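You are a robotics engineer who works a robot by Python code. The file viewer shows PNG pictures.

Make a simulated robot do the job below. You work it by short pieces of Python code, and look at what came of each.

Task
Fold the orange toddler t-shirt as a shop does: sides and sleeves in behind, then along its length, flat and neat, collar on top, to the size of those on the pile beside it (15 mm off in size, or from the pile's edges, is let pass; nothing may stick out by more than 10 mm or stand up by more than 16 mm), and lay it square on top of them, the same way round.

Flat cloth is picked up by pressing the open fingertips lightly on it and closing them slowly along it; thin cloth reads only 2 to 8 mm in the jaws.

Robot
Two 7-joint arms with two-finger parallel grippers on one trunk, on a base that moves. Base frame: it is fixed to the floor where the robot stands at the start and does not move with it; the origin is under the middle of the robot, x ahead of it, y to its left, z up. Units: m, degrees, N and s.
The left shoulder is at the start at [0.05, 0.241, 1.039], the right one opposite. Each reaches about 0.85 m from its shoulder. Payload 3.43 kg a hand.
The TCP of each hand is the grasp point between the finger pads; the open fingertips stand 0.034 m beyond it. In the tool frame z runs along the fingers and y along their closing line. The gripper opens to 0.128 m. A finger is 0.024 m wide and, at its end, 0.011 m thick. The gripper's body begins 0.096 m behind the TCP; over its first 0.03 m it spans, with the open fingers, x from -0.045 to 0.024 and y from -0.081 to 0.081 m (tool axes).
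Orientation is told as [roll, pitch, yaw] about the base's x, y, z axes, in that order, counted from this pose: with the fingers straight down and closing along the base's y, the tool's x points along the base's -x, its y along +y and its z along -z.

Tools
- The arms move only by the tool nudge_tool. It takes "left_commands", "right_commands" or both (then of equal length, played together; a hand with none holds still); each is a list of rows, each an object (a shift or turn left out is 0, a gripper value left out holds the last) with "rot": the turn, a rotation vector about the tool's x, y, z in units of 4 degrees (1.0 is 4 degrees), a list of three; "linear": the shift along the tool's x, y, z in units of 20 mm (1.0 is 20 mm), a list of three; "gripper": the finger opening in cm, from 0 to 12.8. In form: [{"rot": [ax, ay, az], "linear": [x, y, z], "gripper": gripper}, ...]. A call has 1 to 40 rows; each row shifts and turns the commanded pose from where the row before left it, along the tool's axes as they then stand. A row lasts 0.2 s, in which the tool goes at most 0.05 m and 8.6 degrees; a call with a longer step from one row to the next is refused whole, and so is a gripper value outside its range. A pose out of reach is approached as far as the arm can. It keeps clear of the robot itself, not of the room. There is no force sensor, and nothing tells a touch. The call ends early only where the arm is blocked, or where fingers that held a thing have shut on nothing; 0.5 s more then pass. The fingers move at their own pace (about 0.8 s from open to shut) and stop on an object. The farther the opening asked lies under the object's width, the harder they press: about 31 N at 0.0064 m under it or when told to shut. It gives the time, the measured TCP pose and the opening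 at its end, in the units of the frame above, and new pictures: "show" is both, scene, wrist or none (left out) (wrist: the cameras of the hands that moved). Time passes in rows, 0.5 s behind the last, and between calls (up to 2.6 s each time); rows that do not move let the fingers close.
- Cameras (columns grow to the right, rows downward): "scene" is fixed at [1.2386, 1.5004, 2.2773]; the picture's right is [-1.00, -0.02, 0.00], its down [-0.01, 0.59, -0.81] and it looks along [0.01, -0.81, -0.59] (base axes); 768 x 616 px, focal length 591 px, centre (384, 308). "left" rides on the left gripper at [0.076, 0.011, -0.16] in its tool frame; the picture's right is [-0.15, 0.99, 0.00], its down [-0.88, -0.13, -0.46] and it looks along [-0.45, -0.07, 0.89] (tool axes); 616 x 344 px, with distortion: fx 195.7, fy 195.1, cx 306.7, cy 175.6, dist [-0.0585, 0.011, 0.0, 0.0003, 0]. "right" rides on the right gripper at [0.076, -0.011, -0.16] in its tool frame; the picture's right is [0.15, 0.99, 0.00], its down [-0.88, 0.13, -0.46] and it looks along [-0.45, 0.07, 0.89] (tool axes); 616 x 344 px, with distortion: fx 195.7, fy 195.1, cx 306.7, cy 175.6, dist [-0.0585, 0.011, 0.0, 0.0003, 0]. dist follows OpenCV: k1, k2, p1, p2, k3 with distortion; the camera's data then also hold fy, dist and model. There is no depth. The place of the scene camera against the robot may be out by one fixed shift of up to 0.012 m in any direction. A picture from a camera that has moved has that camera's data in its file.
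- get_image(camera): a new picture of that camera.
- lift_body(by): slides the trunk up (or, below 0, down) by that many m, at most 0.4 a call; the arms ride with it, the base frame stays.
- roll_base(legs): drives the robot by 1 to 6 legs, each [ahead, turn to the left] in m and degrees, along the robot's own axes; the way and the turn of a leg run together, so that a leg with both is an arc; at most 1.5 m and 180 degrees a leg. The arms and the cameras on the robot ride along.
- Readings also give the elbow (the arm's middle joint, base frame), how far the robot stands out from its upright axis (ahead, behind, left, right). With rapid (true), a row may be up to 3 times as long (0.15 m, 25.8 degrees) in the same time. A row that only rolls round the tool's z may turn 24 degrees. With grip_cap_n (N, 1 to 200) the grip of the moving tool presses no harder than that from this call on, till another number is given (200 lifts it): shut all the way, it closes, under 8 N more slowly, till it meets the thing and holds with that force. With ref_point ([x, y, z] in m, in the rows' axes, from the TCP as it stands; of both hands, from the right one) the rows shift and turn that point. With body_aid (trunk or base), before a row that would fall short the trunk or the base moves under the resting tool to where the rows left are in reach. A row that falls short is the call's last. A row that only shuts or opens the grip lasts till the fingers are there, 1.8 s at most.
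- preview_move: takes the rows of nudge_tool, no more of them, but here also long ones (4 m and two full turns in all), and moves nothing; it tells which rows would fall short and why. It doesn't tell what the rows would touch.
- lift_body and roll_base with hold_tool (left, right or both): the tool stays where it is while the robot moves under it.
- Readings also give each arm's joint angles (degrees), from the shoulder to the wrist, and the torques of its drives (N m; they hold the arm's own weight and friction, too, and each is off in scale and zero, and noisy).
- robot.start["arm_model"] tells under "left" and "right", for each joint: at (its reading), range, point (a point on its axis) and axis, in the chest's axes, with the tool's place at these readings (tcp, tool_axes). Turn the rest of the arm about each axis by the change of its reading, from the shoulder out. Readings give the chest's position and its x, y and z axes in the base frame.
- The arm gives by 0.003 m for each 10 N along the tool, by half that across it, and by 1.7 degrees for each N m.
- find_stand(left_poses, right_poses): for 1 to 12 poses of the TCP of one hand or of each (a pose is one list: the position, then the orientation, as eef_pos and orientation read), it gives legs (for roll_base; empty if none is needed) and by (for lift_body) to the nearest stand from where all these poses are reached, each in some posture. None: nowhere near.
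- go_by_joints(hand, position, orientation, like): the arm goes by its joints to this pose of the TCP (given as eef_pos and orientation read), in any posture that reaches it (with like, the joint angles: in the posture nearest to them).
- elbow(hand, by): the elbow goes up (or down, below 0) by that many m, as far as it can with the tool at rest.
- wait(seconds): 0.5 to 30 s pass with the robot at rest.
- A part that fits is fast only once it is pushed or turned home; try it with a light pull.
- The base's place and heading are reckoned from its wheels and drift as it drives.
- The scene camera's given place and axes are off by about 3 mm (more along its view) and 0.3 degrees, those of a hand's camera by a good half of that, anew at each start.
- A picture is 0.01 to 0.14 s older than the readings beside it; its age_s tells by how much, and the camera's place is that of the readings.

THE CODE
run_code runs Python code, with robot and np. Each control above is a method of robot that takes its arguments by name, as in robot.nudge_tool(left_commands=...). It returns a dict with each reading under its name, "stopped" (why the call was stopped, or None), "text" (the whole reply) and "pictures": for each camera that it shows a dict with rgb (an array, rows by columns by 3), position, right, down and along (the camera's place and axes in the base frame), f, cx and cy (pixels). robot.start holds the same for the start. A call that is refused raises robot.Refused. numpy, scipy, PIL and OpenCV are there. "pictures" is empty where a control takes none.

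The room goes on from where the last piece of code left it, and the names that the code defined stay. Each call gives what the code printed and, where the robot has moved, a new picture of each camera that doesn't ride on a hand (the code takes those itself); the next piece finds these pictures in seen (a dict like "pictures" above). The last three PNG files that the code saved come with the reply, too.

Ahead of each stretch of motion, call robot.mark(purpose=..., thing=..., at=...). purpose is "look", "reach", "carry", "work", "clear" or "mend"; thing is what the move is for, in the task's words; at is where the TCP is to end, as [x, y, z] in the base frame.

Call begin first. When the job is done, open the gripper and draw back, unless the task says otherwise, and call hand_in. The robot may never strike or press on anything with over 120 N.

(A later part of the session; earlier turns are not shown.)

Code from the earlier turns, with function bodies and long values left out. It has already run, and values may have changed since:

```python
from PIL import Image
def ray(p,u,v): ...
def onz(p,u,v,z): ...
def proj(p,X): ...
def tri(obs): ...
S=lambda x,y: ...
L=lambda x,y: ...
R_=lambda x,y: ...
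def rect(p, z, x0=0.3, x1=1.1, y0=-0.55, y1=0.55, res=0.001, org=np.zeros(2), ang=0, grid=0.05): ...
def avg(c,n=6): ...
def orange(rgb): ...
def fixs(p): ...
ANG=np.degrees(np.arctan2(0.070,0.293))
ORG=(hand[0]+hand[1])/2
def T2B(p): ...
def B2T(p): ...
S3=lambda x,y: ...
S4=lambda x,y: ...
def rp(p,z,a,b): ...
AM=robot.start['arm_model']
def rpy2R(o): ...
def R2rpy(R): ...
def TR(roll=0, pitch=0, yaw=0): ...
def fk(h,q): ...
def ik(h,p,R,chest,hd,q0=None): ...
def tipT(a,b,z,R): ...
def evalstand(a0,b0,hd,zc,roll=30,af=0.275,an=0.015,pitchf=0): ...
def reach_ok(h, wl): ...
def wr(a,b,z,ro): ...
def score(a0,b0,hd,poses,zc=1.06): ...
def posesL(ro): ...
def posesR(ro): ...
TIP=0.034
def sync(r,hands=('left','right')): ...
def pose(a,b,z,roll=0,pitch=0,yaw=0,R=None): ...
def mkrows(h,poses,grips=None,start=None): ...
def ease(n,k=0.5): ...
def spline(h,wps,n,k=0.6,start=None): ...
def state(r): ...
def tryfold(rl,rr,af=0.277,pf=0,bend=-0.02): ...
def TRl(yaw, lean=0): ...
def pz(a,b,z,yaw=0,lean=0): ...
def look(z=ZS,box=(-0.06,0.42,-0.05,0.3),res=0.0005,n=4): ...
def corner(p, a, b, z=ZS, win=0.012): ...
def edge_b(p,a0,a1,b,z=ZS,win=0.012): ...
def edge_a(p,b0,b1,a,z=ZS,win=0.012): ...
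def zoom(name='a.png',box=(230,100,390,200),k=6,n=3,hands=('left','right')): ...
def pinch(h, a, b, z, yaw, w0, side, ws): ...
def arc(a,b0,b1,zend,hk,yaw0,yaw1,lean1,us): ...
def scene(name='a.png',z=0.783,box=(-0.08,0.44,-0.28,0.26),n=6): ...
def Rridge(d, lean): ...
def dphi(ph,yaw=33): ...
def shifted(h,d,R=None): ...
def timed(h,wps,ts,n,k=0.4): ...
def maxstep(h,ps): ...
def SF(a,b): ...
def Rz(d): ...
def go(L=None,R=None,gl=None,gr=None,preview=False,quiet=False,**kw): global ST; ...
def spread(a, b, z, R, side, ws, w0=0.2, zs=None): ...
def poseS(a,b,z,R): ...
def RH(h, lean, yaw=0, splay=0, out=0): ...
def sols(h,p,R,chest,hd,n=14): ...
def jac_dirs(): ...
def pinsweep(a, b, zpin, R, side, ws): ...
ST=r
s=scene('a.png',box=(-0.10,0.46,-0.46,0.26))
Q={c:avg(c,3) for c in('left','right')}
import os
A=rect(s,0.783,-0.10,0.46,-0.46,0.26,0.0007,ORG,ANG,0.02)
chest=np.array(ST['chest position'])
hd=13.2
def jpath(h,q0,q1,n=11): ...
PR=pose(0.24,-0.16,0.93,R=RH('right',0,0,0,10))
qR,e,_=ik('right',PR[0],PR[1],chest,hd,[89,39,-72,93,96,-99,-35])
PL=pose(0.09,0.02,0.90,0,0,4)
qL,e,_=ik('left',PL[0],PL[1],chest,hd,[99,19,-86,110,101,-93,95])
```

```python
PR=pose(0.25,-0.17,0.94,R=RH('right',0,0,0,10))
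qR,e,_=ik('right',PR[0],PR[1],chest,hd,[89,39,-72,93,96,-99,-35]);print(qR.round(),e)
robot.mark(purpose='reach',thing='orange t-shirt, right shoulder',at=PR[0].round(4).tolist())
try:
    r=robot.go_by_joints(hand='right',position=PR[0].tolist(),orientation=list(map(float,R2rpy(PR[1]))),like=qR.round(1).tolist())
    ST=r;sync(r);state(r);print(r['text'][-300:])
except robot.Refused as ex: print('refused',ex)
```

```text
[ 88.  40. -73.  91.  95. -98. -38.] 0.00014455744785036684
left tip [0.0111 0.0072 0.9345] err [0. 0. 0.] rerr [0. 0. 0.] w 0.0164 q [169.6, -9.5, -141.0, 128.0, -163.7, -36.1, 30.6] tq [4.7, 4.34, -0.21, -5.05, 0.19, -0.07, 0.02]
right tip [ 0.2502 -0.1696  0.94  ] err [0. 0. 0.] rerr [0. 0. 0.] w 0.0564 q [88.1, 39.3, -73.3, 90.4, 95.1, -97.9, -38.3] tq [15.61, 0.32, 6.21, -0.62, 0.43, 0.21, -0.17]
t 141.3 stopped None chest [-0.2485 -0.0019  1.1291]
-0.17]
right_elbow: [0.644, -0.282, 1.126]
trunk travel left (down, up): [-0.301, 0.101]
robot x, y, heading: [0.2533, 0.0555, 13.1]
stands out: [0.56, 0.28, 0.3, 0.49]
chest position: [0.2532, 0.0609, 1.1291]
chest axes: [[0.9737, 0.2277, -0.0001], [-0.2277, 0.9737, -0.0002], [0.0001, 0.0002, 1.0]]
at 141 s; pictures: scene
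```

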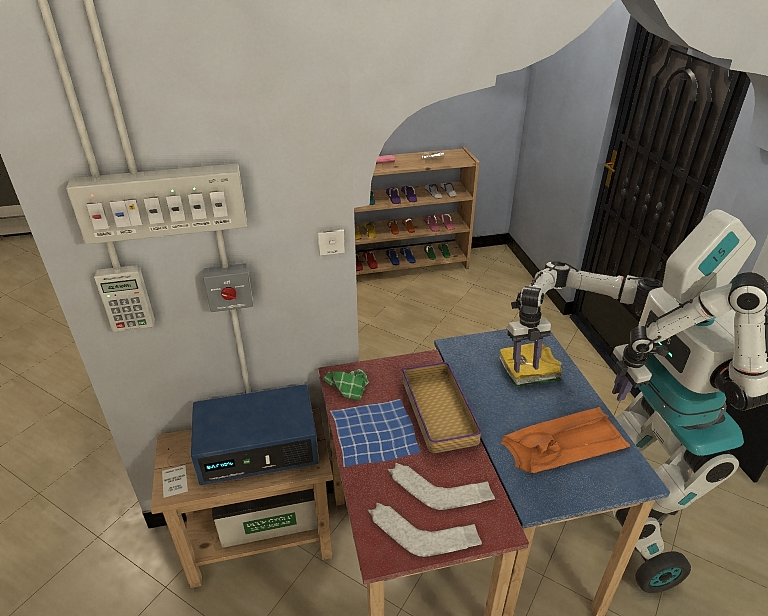

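```python
PL=pose(0.095,0.019,0.90,0,0,4)
qL,e,_=ik('left',PL[0],PL[1],chest,hd,[99,19,-86,110,101,-93,95]);print(qL.round(),e)
robot.mark(purpose='reach',thing='orange t-shirt',at=PL[0].round(4).tolist())
try:
    r=robot.go_by_joints(hand='left',position=PL[0].tolist(),orientation=list(map(float,R2rpy(PL[1]))),like=qL.round(1).tolist())
    ST=r;sync(r);state(r)
    Q=look(0.785,(-0.06,0.42,-0.12,0.16))
except robot.Refused as ex: print('refused',ex)
```

```text
[ 97.  19. -89. 113.  97. -91.  99.] 0.00026932749146185193
left tip [0.0944 0.0188 0.8999] err [0. 0. 0.] rerr [0. 0. 0.] w 0.0164 q [95.4, 18.8, -87.6, 113.5, 96.3, -91.9, 99.3] tq [10.82, 0.15, 6.19, -1.62, 0.21, -0.15, 0.03]
right tip [ 0.2506 -0.1702  0.9399] err [0. 0. 0.] rerr [0. 0. 0.] w 0.0564 q [88.0, 39.5, -73.3, 90.5, 95.0, -97.7, -38.4] tq [15.07, 0.54, 6.54, -0.14, 0.29, 0.28, -0.12]
t 147.7 stopped None chest [-0.2486 -0.0021  1.1296]
at 148 s; pictures: scene, a.png, b.png, c.png
```

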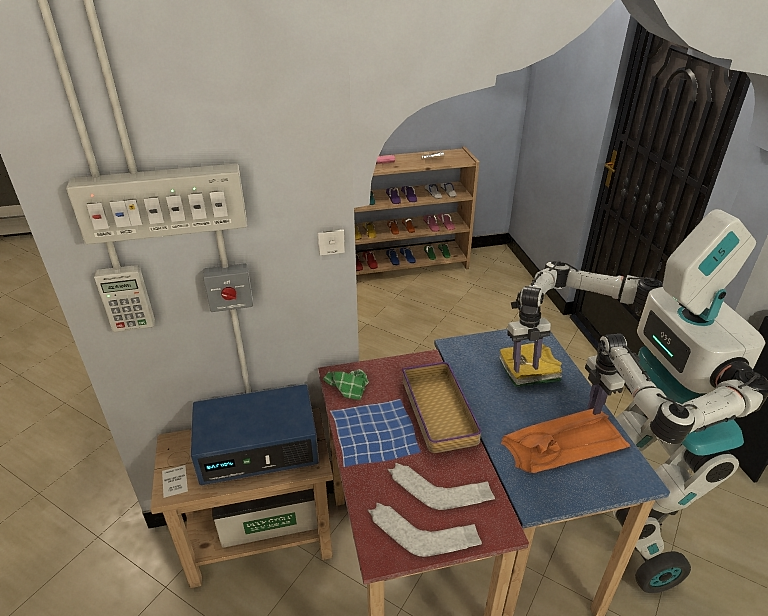

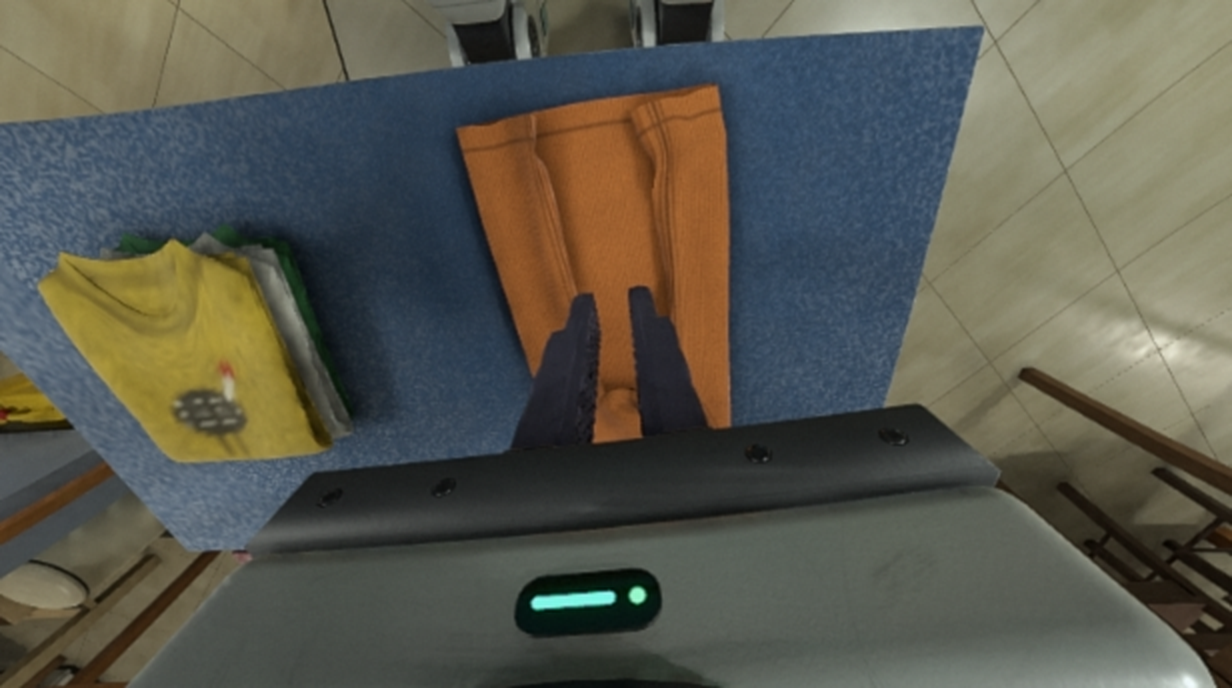

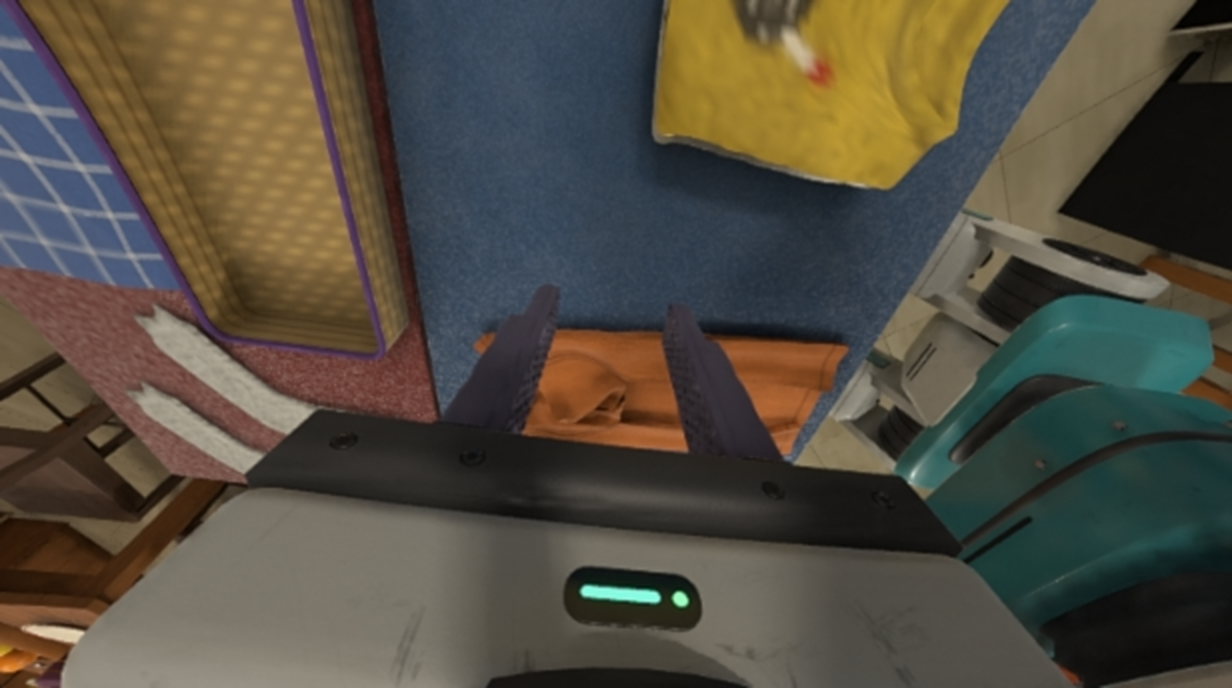

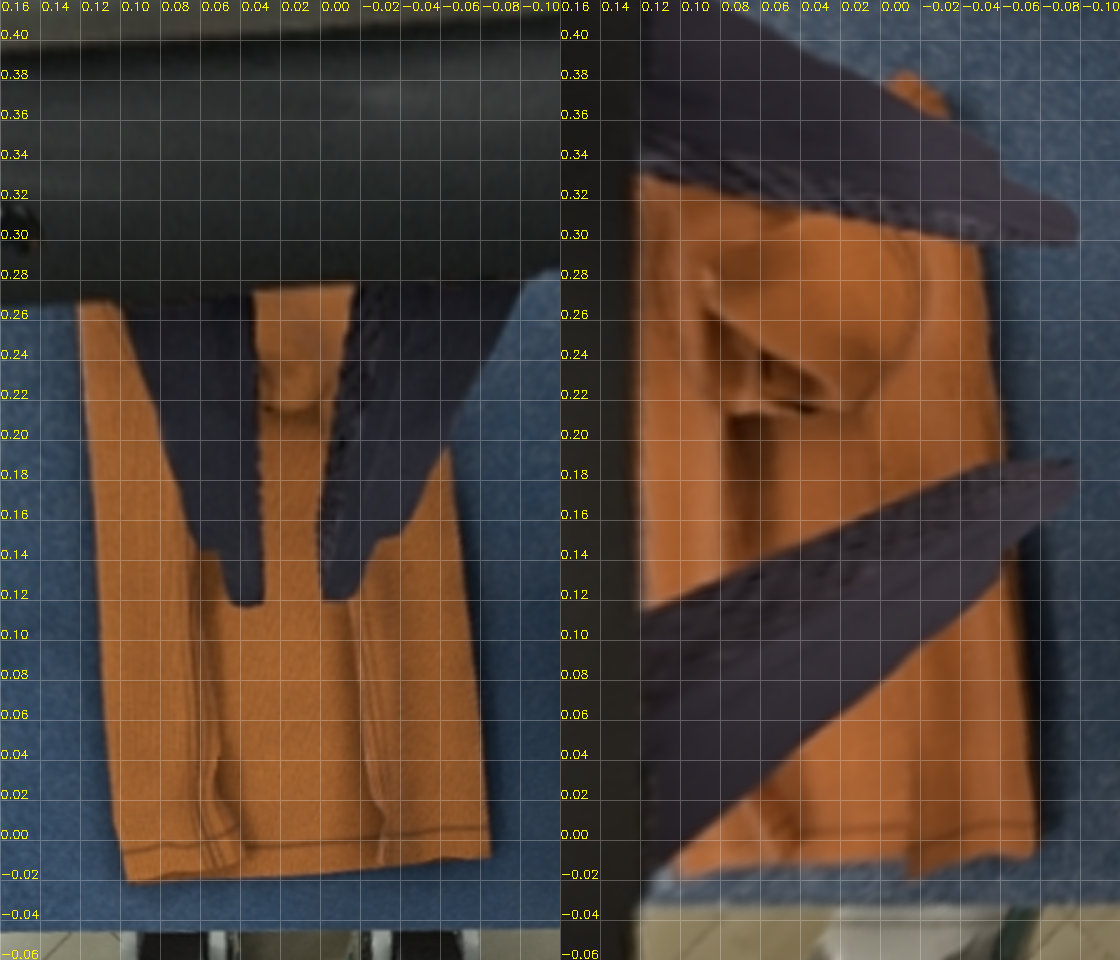

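```python
zp=0.7838
P1=spline('left',[pose(0.085,0.0165,0.81,0,0,4.3),pose(0.085,0.0165,zp,0,0,4.3)],9,0.9)
robot.mark(purpose='reach',thing='orange t-shirt',at=P1[-1][0].round(4).tolist())
D=[pose(0.085-0.06*u,0.0165-0.0065*u,zp,0,0,4.3*(1-u)) for u in ease(8,0.8)]
r=go(L=P1+D,gl=[12.8]*17,preview=True)
if 'every row' in r['text']:
    r=go(L=P1,gl=[12.8]*9)
    robot.mark(purpose='work',thing='orange t-shirt',at=D[-1][0].round(4).tolist())
    r=go(L=D,gl=[12.8]*8)
    Q=look(0.785,(-0.10,0.38,-0.13,0.15))
    s=scene('b.png',box=(-0.12,0.40,-0.2,0.2))
```

```text
every row is in reach
left tip [0.0856 0.0169 0.7851] err [0.7 0.5 1.3] rerr [-0.1  0.1 -0.1] w 0.1279 q [83.7, 18.1, -98.1, 113.6, 80.4, -83.1, 100.9] tq [9.44, -0.33, 5.05, -0.38, -0.01, 0.08, 0.04]
right tip [ 0.2505 -0.17    0.9401] err [-0.1  0.1  0.2] rerr [0. 0. 0.] w 0.0564 q [88.0, 39.5, -73.3, 90.5, 95.0, -97.7, -38.4] tq [15.05, 0.65, 6.21, 0.3, 0.37, 0.33, -0.13]
t 149.9 stopped None chest [-0.2488 -0.002   1.1296]
NOTE ["left joints allow a turn about the tool's z of: [270.0, -70.0]"]
left tip [0.0261 0.0102 0.7849] err [0.9 0.3 1.1] rerr [-0.  -0.4  0.1] w 0.1279 q [83.5, 14.9, -99.8, 122.9, 78.1, -83.9, 109.5] tq [8.03, -0.89, 4.46, -0.12, 0.44, 0.0, 0.0]
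right tip [ 0.2505 -0.17    0.94  ] err [-0.1  0.1  0.1] rerr [0. 0. 0.] w 0.0564 q [88.1, 39.4, -73.3, 90.5, 95.1, -97.8, -38.3] tq [15.45, 0.88, 6.45, -0.23, 0.33, 0.3, -0.15]
t 151.8 stopped None chest [-0.2487 -0.0021  1.1288]
NOTE ["left joints allow a turn about the tool's z of: [280.0, -70.0]"]
at 153 s; pictures: scene, a.png, c.png, b.png
```

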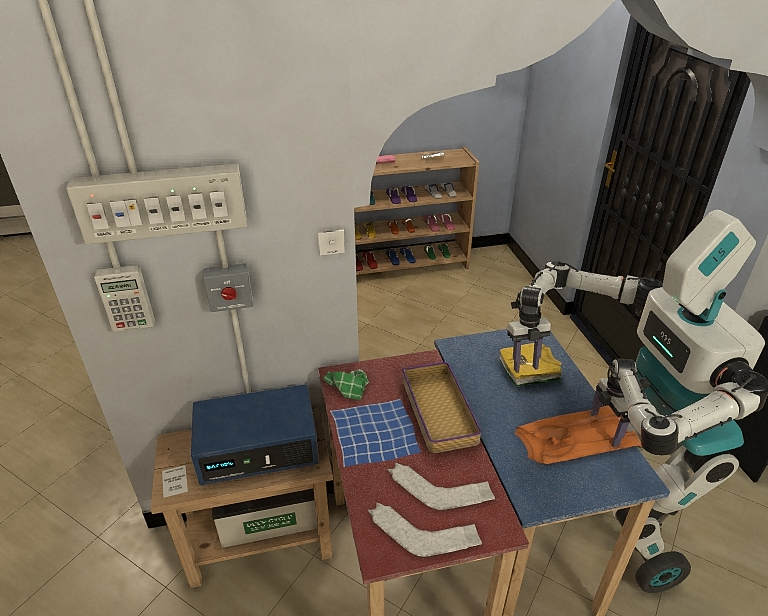

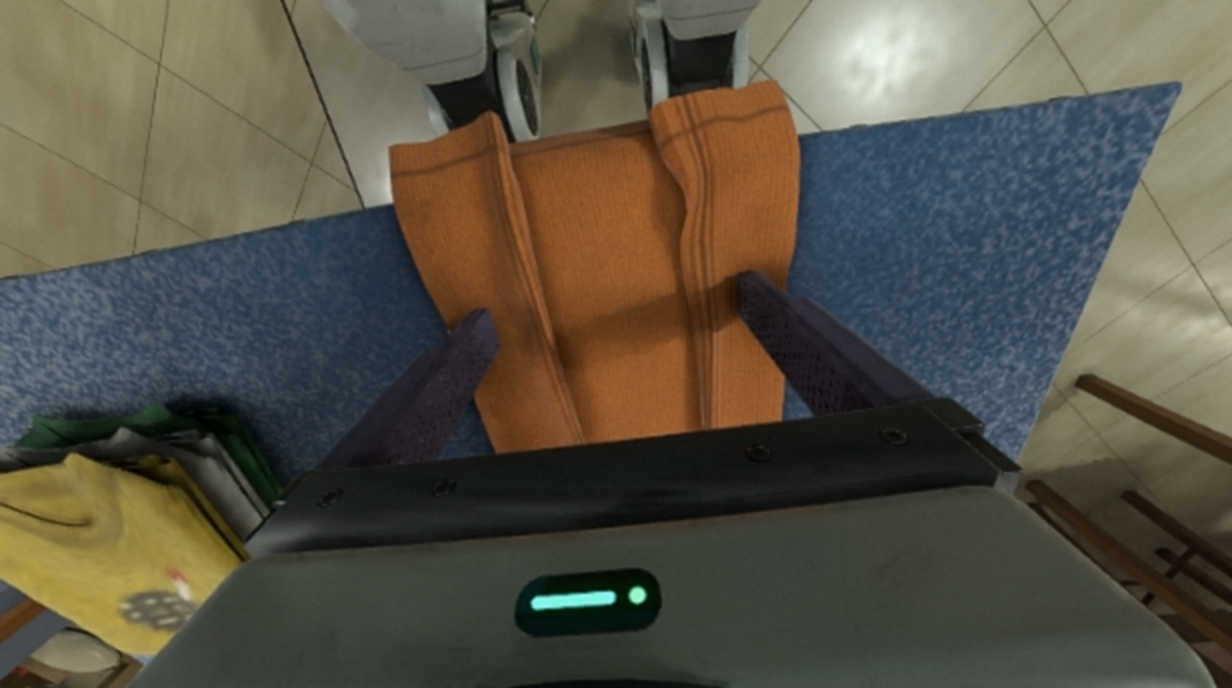

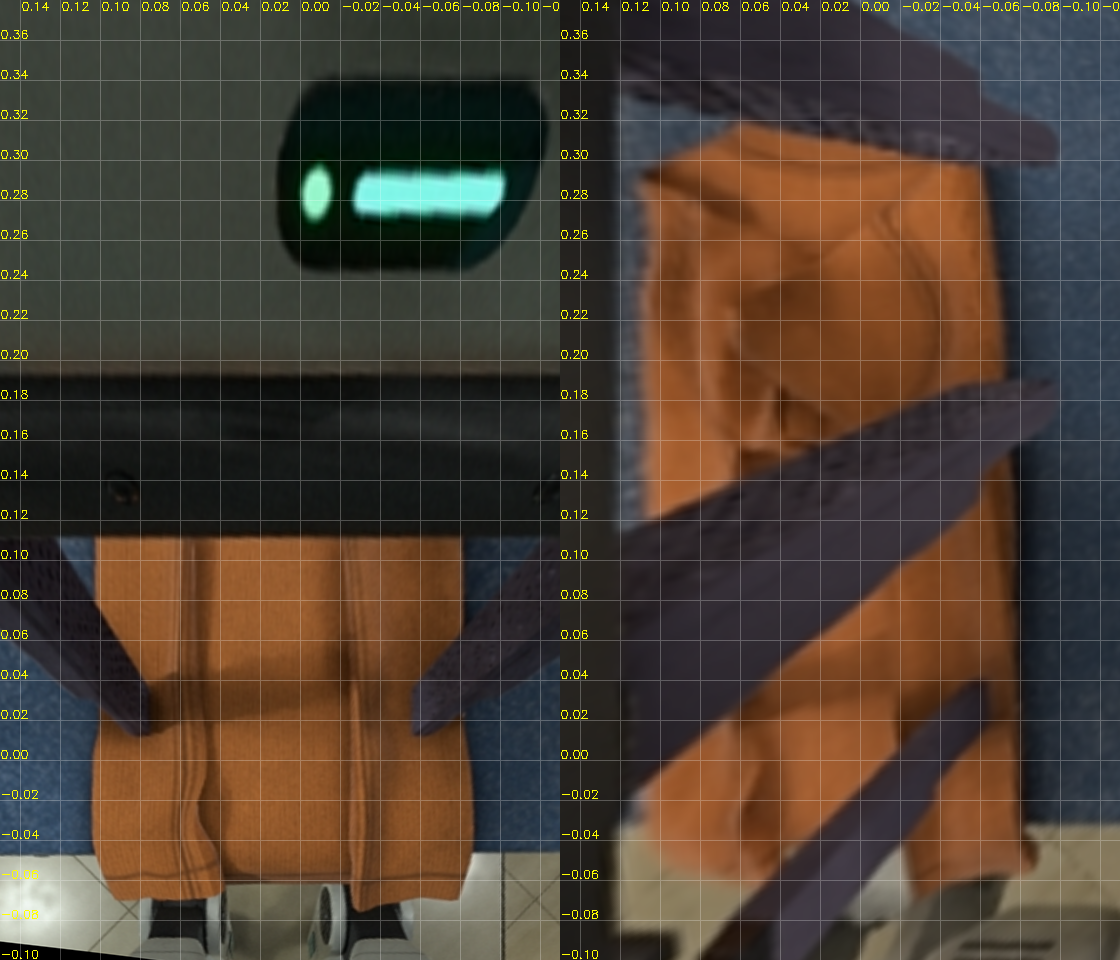

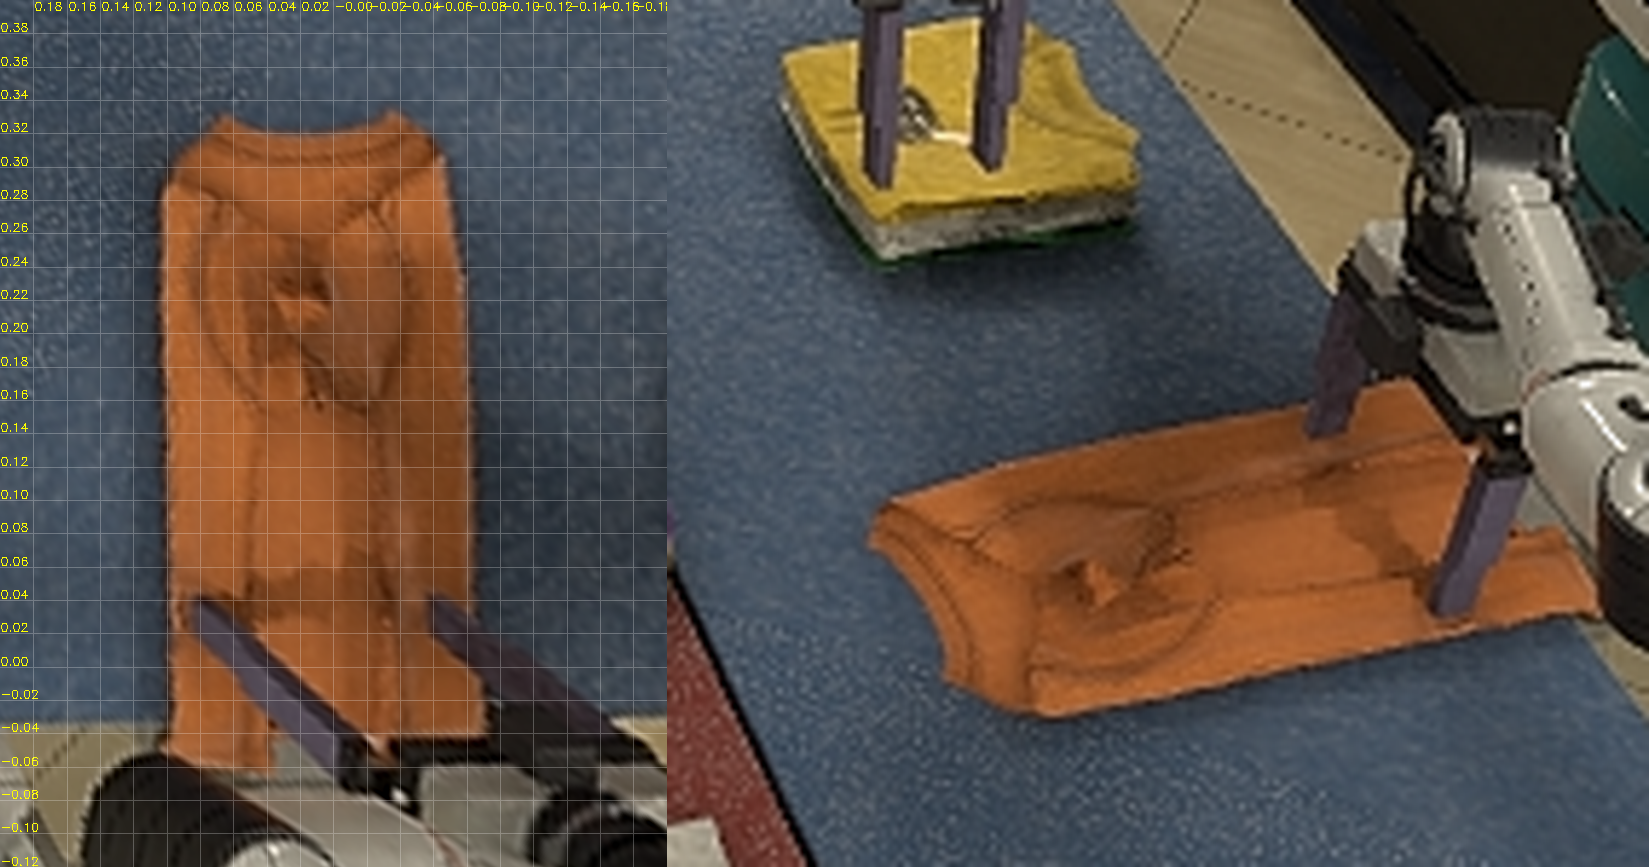

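```python
for out in (0,4,8):
    print('out',out)
    L=spline('left',[pose(0.035,0.012,0.83,0,0,0),pose(0.16,0.075,0.87,R=TR(0,0,-50)),pose(0.26,0.083,0.835,R=RH('left',0,0,0,out)),pose(0.26,0.083,0.784,R=RH('left',0,0,0,out))],22,0.6)
    R_=spline('right',[pose(0.265,-0.053,0.835,R=RH('right',0,0,0,out)),pose(0.265,-0.053,0.784,R=RH('right',0,0,0,out))],22,0.6)
    print(maxstep('left',L),maxstep('right',R_))
    r=go(L=L,R=R_,gl=[2.8]*22,gr=[2.8]*22,preview=True)
def chestat(a0,z=1.129,b0=-0.002): return T2B([a0,b0,z])
path=[(0.248,0.784,0,0),(0.24,0.804,15,3),(0.218,0.84,35,8),(0.178,0.885,55,10),(0.128,0.92,75,10),(0.078,0.91,92,10),(0.028,0.87,102,10),(-0.015,0.812,105,10)]
for cz in (1.129,1.03):
  for a0,idx in ((-0.249,range(0,3)),(-0.50,range(2,8)),(-0.54,range(2,8))):
    q=[92,21,-90,82,92,-91,-29] if a0>-0.3 else [85,21,-90,50,70,-60,-29]
    print('chest',cz,'a0',a0)
    for i in idx:
        a,z,le,sp=path[i];P=pose(a,-0.06,z,R=RH('right',le,0,sp,0))
        q,e,pts=ik('right',P[0],P[1],chestat(a0,cz),hd,q);print('  ',path[i],q.round().astype(int),round(e,1),'wrist',B2T(pts[5]).round(2),'elbow',B2T(pts[3]).round(2))
```

```text
out 0
(np.float64(0.023), np.float64(6.4)) (np.float64(0.013), np.float64(0.8))
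every row is in reach
out 4
(np.float64(0.023), np.float64(6.4)) (np.float64(0.013), np.float64(0.5))
every row is in reach
out 8
(np.float64(0.023), np.float64(6.4)) (np.float64(0.013), np.float64(0.2))
every row is in reach
chest 1.129 a0 -0.249
   (0.248, 0.784, 0, 0) [ 84  17 -95  81  85 -83 -26] 0.0 wrist [ 0.25 -0.06  1.05] elbow [ 0.1  -0.32  1.09]
   (0.24, 0.804, 15, 3) [ 86  24 -96 102  70 -79 -12] 0.0 wrist [ 0.17 -0.06  1.06] elbow [ 0.09 -0.35  1.1 ]
   (0.218, 0.84, 35, 8) [ 85  29 -99 125  44 -83   3] 0.0 wrist [ 0.06 -0.08  1.06] elbow [ 0.08 -0.38  1.1 ]
chest 1.129 a0 -0.5
   (0.218, 0.84, 35, 8) [ 86  13 -96  61  63 -57 -39] 0.0 wrist [ 0.06 -0.08  1.06] elbow [-0.15 -0.29  1.1 ]
   (0.178, 0.885, 55, 10) [ 80  27 -93  94  27 -60 -14] 0.0 wrist [-0.04 -0.1   1.04] elbow [-0.17 -0.37  1.08]
   (0.128, 0.92, 75, 10) [ 71  33 -95 111  -8 -69   3] 0.0 wrist [-0.13 -0.11  0.99] elbow [-0.2  -0.39  1.04]
   (0.078, 0.91, 92, 10) [  61   32 -103  112  -40  -79   16] 0.0 wrist [-0.19 -0.11  0.9 ] elbow [-0.22 -0.39  0.99]
   (0.028, 0.87, 102, 10) [  52   28 -111  104  -60  -88   25] 0.0 wrist [-0.23 -0.11  0.81] elbow [-0.23 -0.37  0.95]
   (-0.015, 0.812, 105, 10) [  44   24 -115   93  -69  -94   31] 0.0 wrist [-0.27 -0.11  0.74] elbow [-0.26 -0.35  0.91]
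chest 1.129 a0 -0.54
   (0.218, 0.84, 35, 8) [ 84   5 -93  43  68 -54 -52] 0.0 wrist [ 0.06 -0.08  1.06] elbow [-0.18 -0.25  1.1 ]
   (0.178, 0.885, 55, 10) [ 78  23 -89  83  29 -55 -21] 0.0 wrist [-0.04 -0.1   1.04] elbow [-0.2  -0.35  1.07]
   (0.128, 0.92, 75, 10) [ 67  30 -88 103  -7 -62  -2] 0.0 wrist [-0.13 -0.11  0.99] elbow [-0.24 -0.38  1.02]
   (0.078, 0.91, 92, 10) [ 57  31 -95 105 -41 -70  14] 0.0 wrist [-0.19 -0.11  0.9 ] elbow [-0.26 -0.39  0.98]
   (0.028, 0.87, 102, 10) [  49   28 -102   98  -62  -79   26] 0.0 wrist [-0.23 -0.11  0.81] elbow [-0.28 -0.37  0.94]
   (-0.015, 0.812, 105, 10) [  41   24 -107   88  -71  -86   33] 0.0 wrist [-0.27 -0.11  0.74] elbow [-0.3  -0.35  0.91]
chest 1.03 a0 -0.249
   (0.248, 0.784, 0, 0) [ 93  18 -90  83  92 -92 -26] 0.0 wrist [ 0.25 -0.06  1.05] elbow [ 0.1  -0.32  1.04]
   (0.24, 0.804, 15, 3) [ 95  24 -90 102  81 -87 -15] 0.0 wrist [ 0.17 -0.06  1.06] elbow [ 0.09 -0.35  1.06]
   (0.218, 0.84, 35, 8) [ 97  30 -90 126  62 -88  -1] 0.0 wrist [ 0.06 -0.08  1.06] elbow [ 0.08 -0.38  1.06]
chest 1.03 a0 -0.5
   (0.218, 0.84, 35, 8) [ 94  13 -91  63  69 -66 -44] 0.0 wrist [ 0.06 -0.08  1.06] elbow [-0.15 -0.3   1.05]
   (0.178, 0.885, 55, 10) [ 91  28 -90  96  41 -65 -20] 0.0 wrist [-0.04 -0.1   1.04] elbow [-0.17 -0.37  1.04]
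   (0.128, 0.92, 75, 10) [ 84  34 -91 117   9 -73  -3] 0.0 wrist [-0.13 -0.11  0.99] elbow [-0.18 -0.4   1.  ]
   (0.078, 0.91, 92, 10) [  73   34 -100  124  -26  -82    8] 0.0 wrist [-0.19 -0.11  0.9 ] elbow [-0.2  -0.4   0.95]
   (0.028, 0.87, 102, 10) [  64   32 -110  121  -50  -91   15] 0.0 wrist [-0.23 -0.11  0.81] elbow [-0.21 -0.39  0.9 ]
   (-0.015, 0.812, 105, 10) [  55   29 -117  114  -62  -98   20] 0.0 wrist [-0.27 -0.11  0.74] elbow [-0.23 -0.38  0.86]
chest 1.03 a0 -0.54
   (0.218, 0.84, 35, 8) [ 93   5 -90  45  72 -63 -55] 0.0 wrist [ 0.06 -0.08  1.06] elbow [-0.18 -0.25  1.05]
   (0.178, 0.885, 55, 10) [ 89  24 -87  86  42 -61 -26] 0.0 wrist [-0.04 -0.1   1.04] elbow [-0.2  -0.35  1.03]
   (0.128, 0.92, 75, 10) [ 81  32 -87 108   9 -67  -8] 0.0 wrist [-0.13 -0.11  0.99] elbow [-0.22 -0.39  0.99]
   (0.078, 0.91, 92, 10) [ 70  34 -93 116 -25 -74   6] 0.0 wrist [-0.19 -0.11  0.9 ] elbow [-0.24 -0.4   0.94]
   (0.028, 0.87, 102, 10) [  60   33 -102  114  -49  -82   15] 0.0 wrist [-0.23 -0.11  0.81] elbow [-0.26 -0.39  0.89]
   (-0.015, 0.812, 105, 10) [  53   30 -108  109  -62  -88   21] 0.0 wrist [-0.27 -0.11  0.74] elbow [-0.27 -0.38  0.86]
at 153 s; pictures: scene
```

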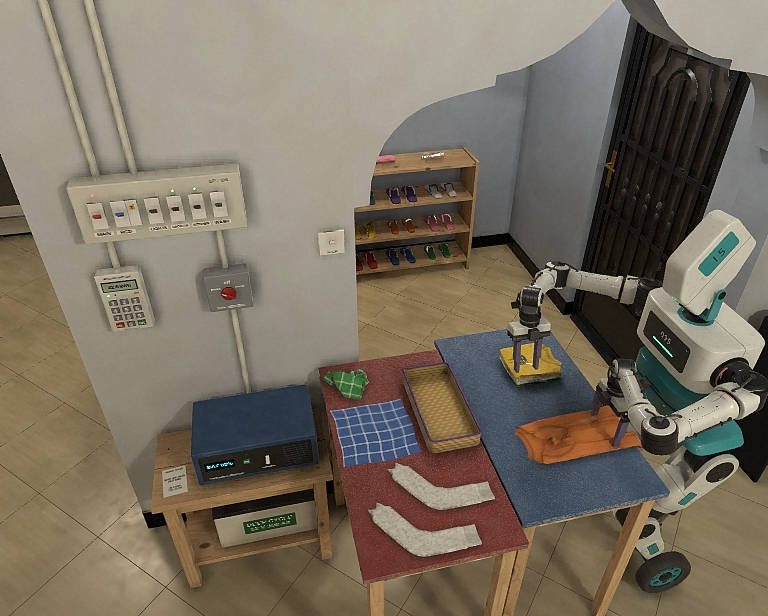

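```python
L=spline('left',[pose(0.030,0.011,0.825,0,0,0),pose(0.15,0.075,0.865,R=TR(0,0,-45)),pose(0.26,0.083,0.83,R=RH('left',0,0,0,0))],18,0.6)
R_=spline('right',[pose(0.262,-0.075,0.87,R=RH('right',0,0,0,3)),pose(0.265,-0.053,0.83,R=RH('right',0,0,0,0))],18,0.6)
print(maxstep('left',L),maxstep('right',R_))
gl=[12.8]*5+[2.8]*13
r=go(L=L,R=R_,gl=gl,gr=[2.8]*18,preview=True)
if 'every row' in r['text']:
    robot.mark(purpose='reach',thing='orange t-shirt, shoulder corners',at=L[-1][0].round(4).tolist())
    r=go(L=L,R=R_,gl=gl,gr=[2.8]*18)
    Q=look(0.788,(0.14,0.36,-0.11,0.14),0.0003)
```

```text
(np.float64(0.024), np.float64(7.3)) (np.float64(0.012), np.float64(0.7))
every row is in reach
left tip [0.2611 0.0828 0.8299] err [ 1.1 -0.  -0.1] rerr [-0.3  0.  -0. ] w 0.0283 q [87.6, 22.1, -91.8, 82.4, 88.3, -86.9, -29.4] tq [13.0, -0.87, 5.96, -1.05, -0.05, 0.03, 0.05]
right tip [ 0.2647 -0.0526  0.8297] err [-0.4  0.4 -0.3] rerr [ 0.  -0.2  0.1] w 0.0283 q [82.0, 15.0, -83.4, 77.1, 81.2, -92.5, -28.9] tq [16.73, 0.74, 6.35, 0.72, 0.27, 0.04, -0.12]
t 157.3 stopped None chest [-0.2487 -0.0021  1.1293]
NOTE ["left joints allow a turn about the tool's z of: [140.0, -200.0]", "right joints allow a turn about the tool's z of: [200.0, -140.0]"]
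at 157 s; pictures: scene, a.png, b.png, c.png
```

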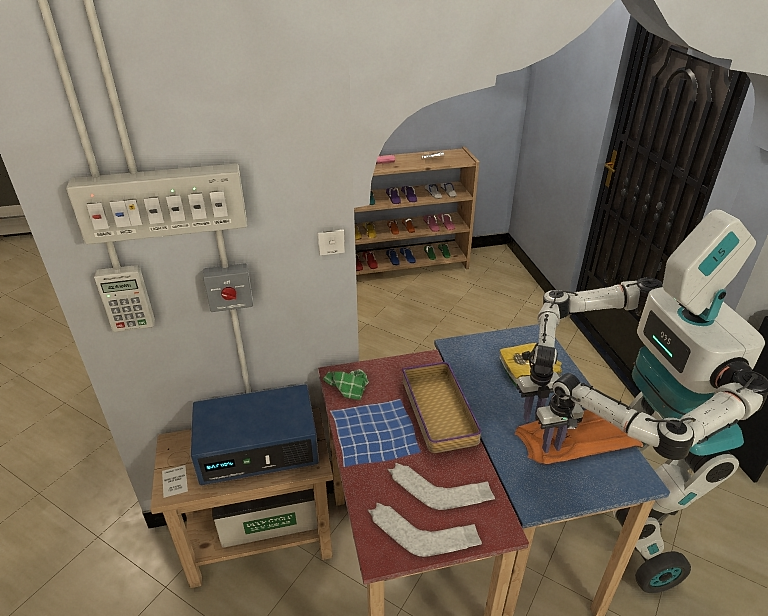

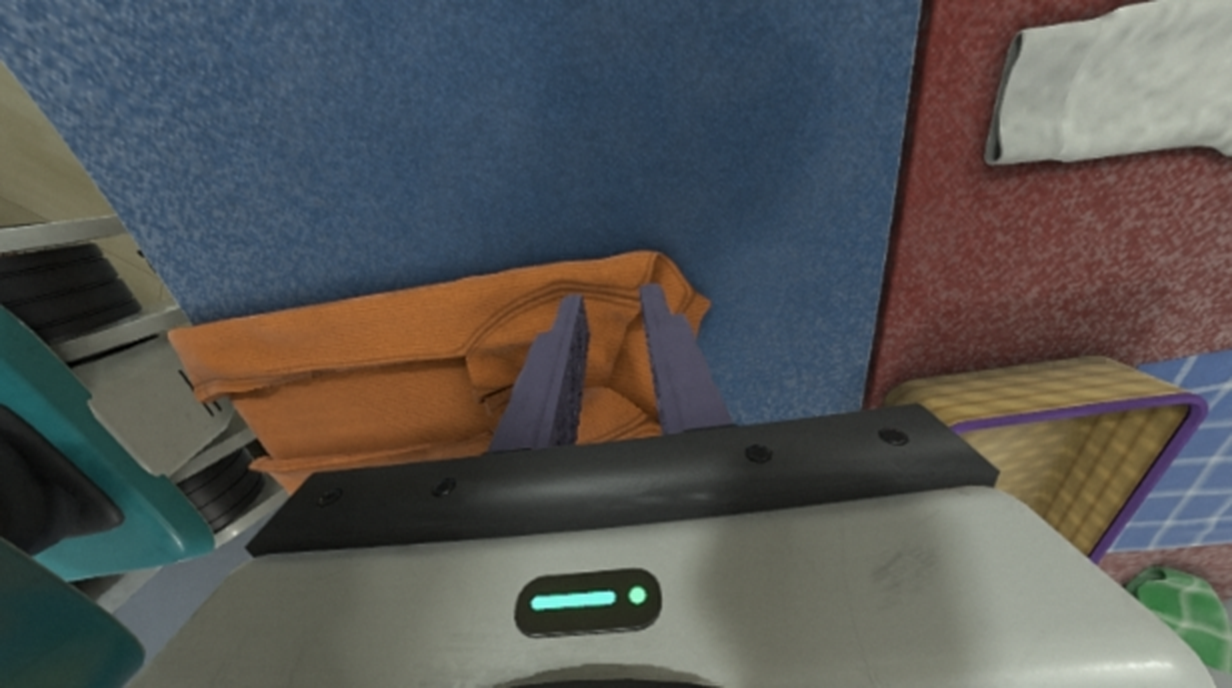

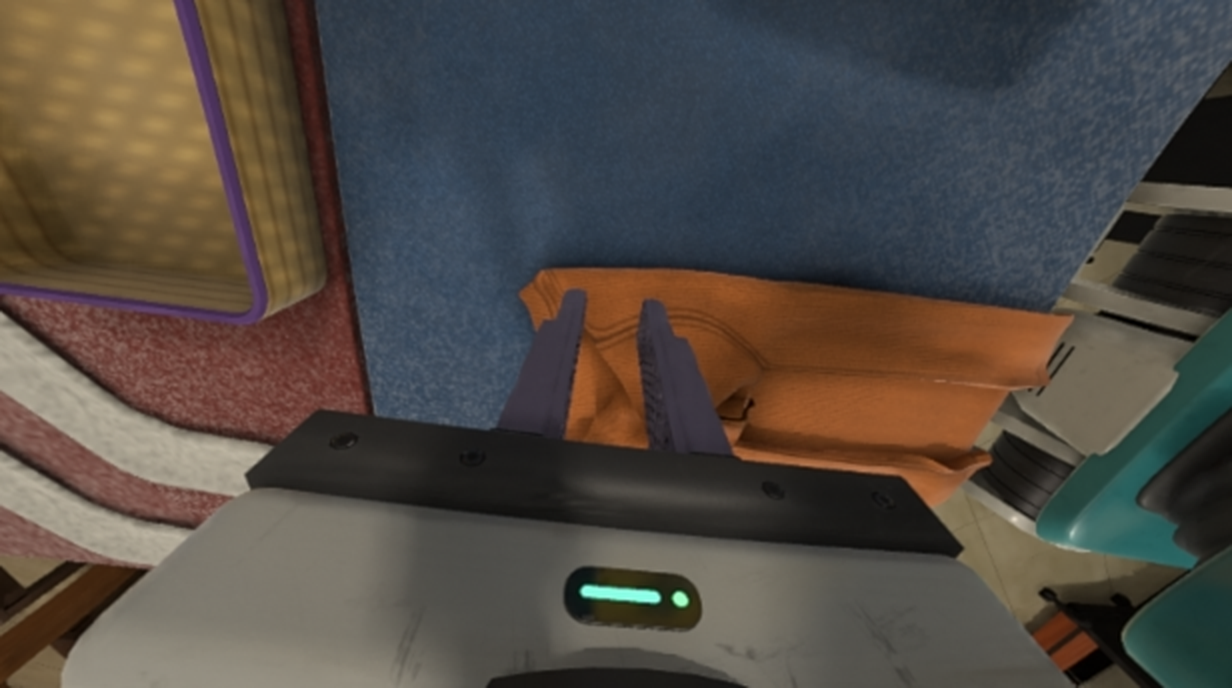

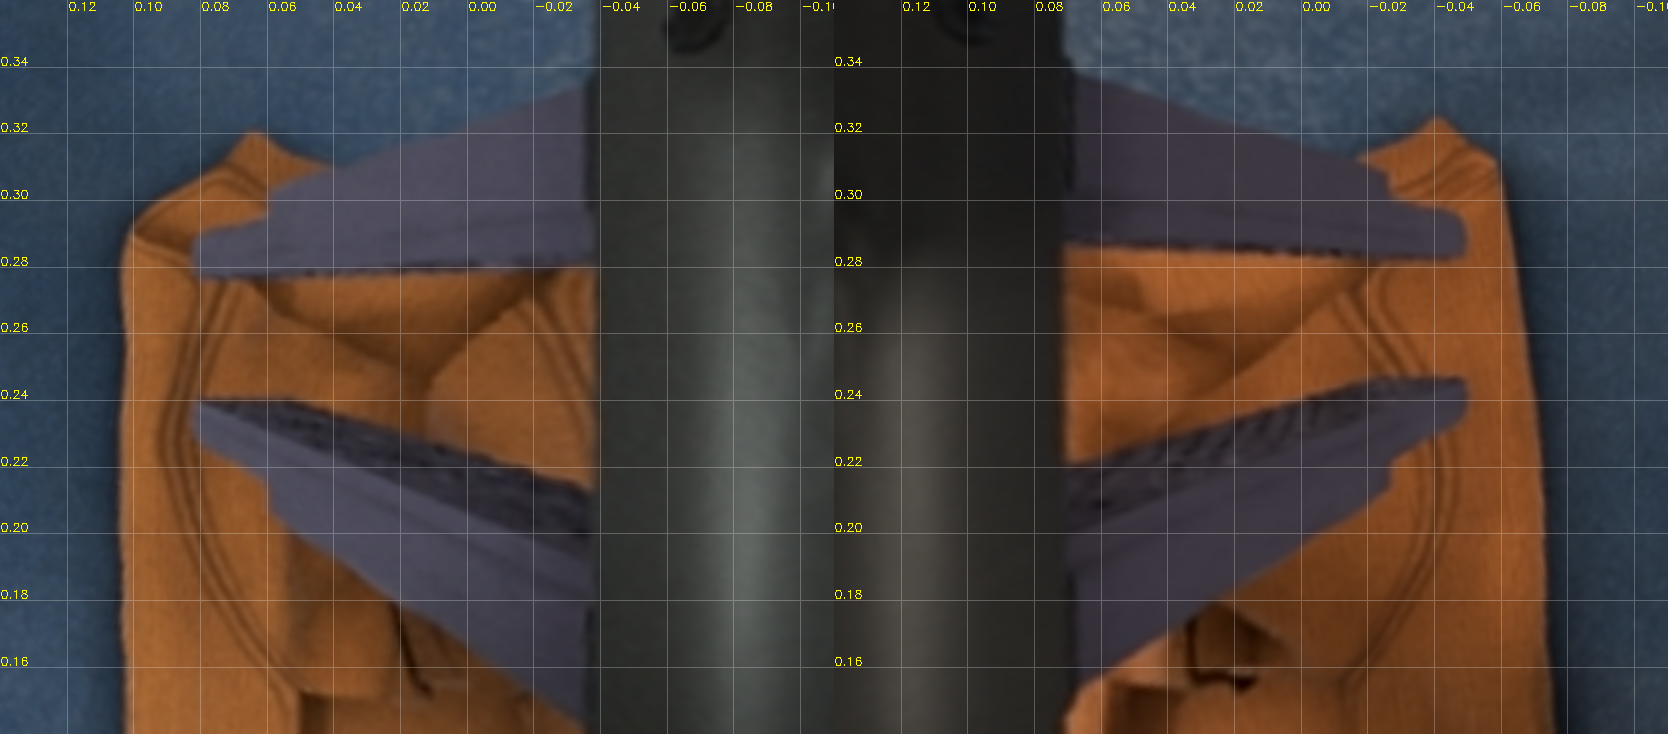

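```python
zp=0.7842
aL,bL,aR,bR=0.253,0.080,0.264,-0.045
L=spline('left',[pz(aL,bL,0.805,-90),pz(aL,bL,zp,-90)],6,0.9)
R_=spline('right',[pz(aR,bR,0.805,90),pz(aR,bR,zp,90)],6,0.9)
ws=[2.4,2.0,1.6,1.2,0.8,0.4,0,0]
L2=pinch('left',aL,bL,zp,-90,2.8,1,[2.8]+ws[:-1]);R2=pinch('right',aR,bR,zp,90,2.8,-1,[2.8]+ws[:-1])
print(B2T(L2[-1][0]),B2T(R2[-1][0]))
r=go(L=L+L2,R=R_+R2,gl=[2.8]*6+ws,gr=[2.8]*6+ws,preview=True)
if 'every row' in r['text']:
    robot.mark(purpose='reach',thing='orange t-shirt, shoulder corners',at=L[-1][0].round(4).tolist())
    r=go(L=L+L2,R=R_+R2,gl=[2.8]*6+ws,gr=[2.8]*6+ws)
    Q=zoom('a.png',(200,100,420,220),6)
    s=scene('b.png',box=(-0.12,0.40,-0.2,0.2))
```

```text
[0.241  0.08   0.8182] [ 0.252  -0.045   0.8182]
every row is in reach
left tip [0.2421 0.0798 0.7854] err [ 0.9 -0.   1.2] rerr [-0.2 -0.4  0.1] w 0.0034 q [84.0, 23.0, -95.0, 86.5, 84.7, -82.0, -25.6] tq [11.52, -1.04, 5.22, -1.06, 0.21, -0.25, -0.02]
right tip [ 0.2524 -0.0449  0.785 ] err [ 0.2 -0.   0.8] rerr [ 0.2 -0.1  0.1] w 0.0 q [78.1, 14.7, -86.4, 78.3, 78.6, -88.0, -26.9] tq [14.66, -0.21, 5.09, 0.38, 0.36, -0.11, -0.1]
t 161.1 stopped None chest [-0.2489 -0.002   1.1294]
NOTE ["left joints allow a turn about the tool's z of: [140.0, -200.0]", "right joints allow a turn about the tool's z of: [200.0, -140.0]"]
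at 161 s; pictures: scene, a.png, b.png
```

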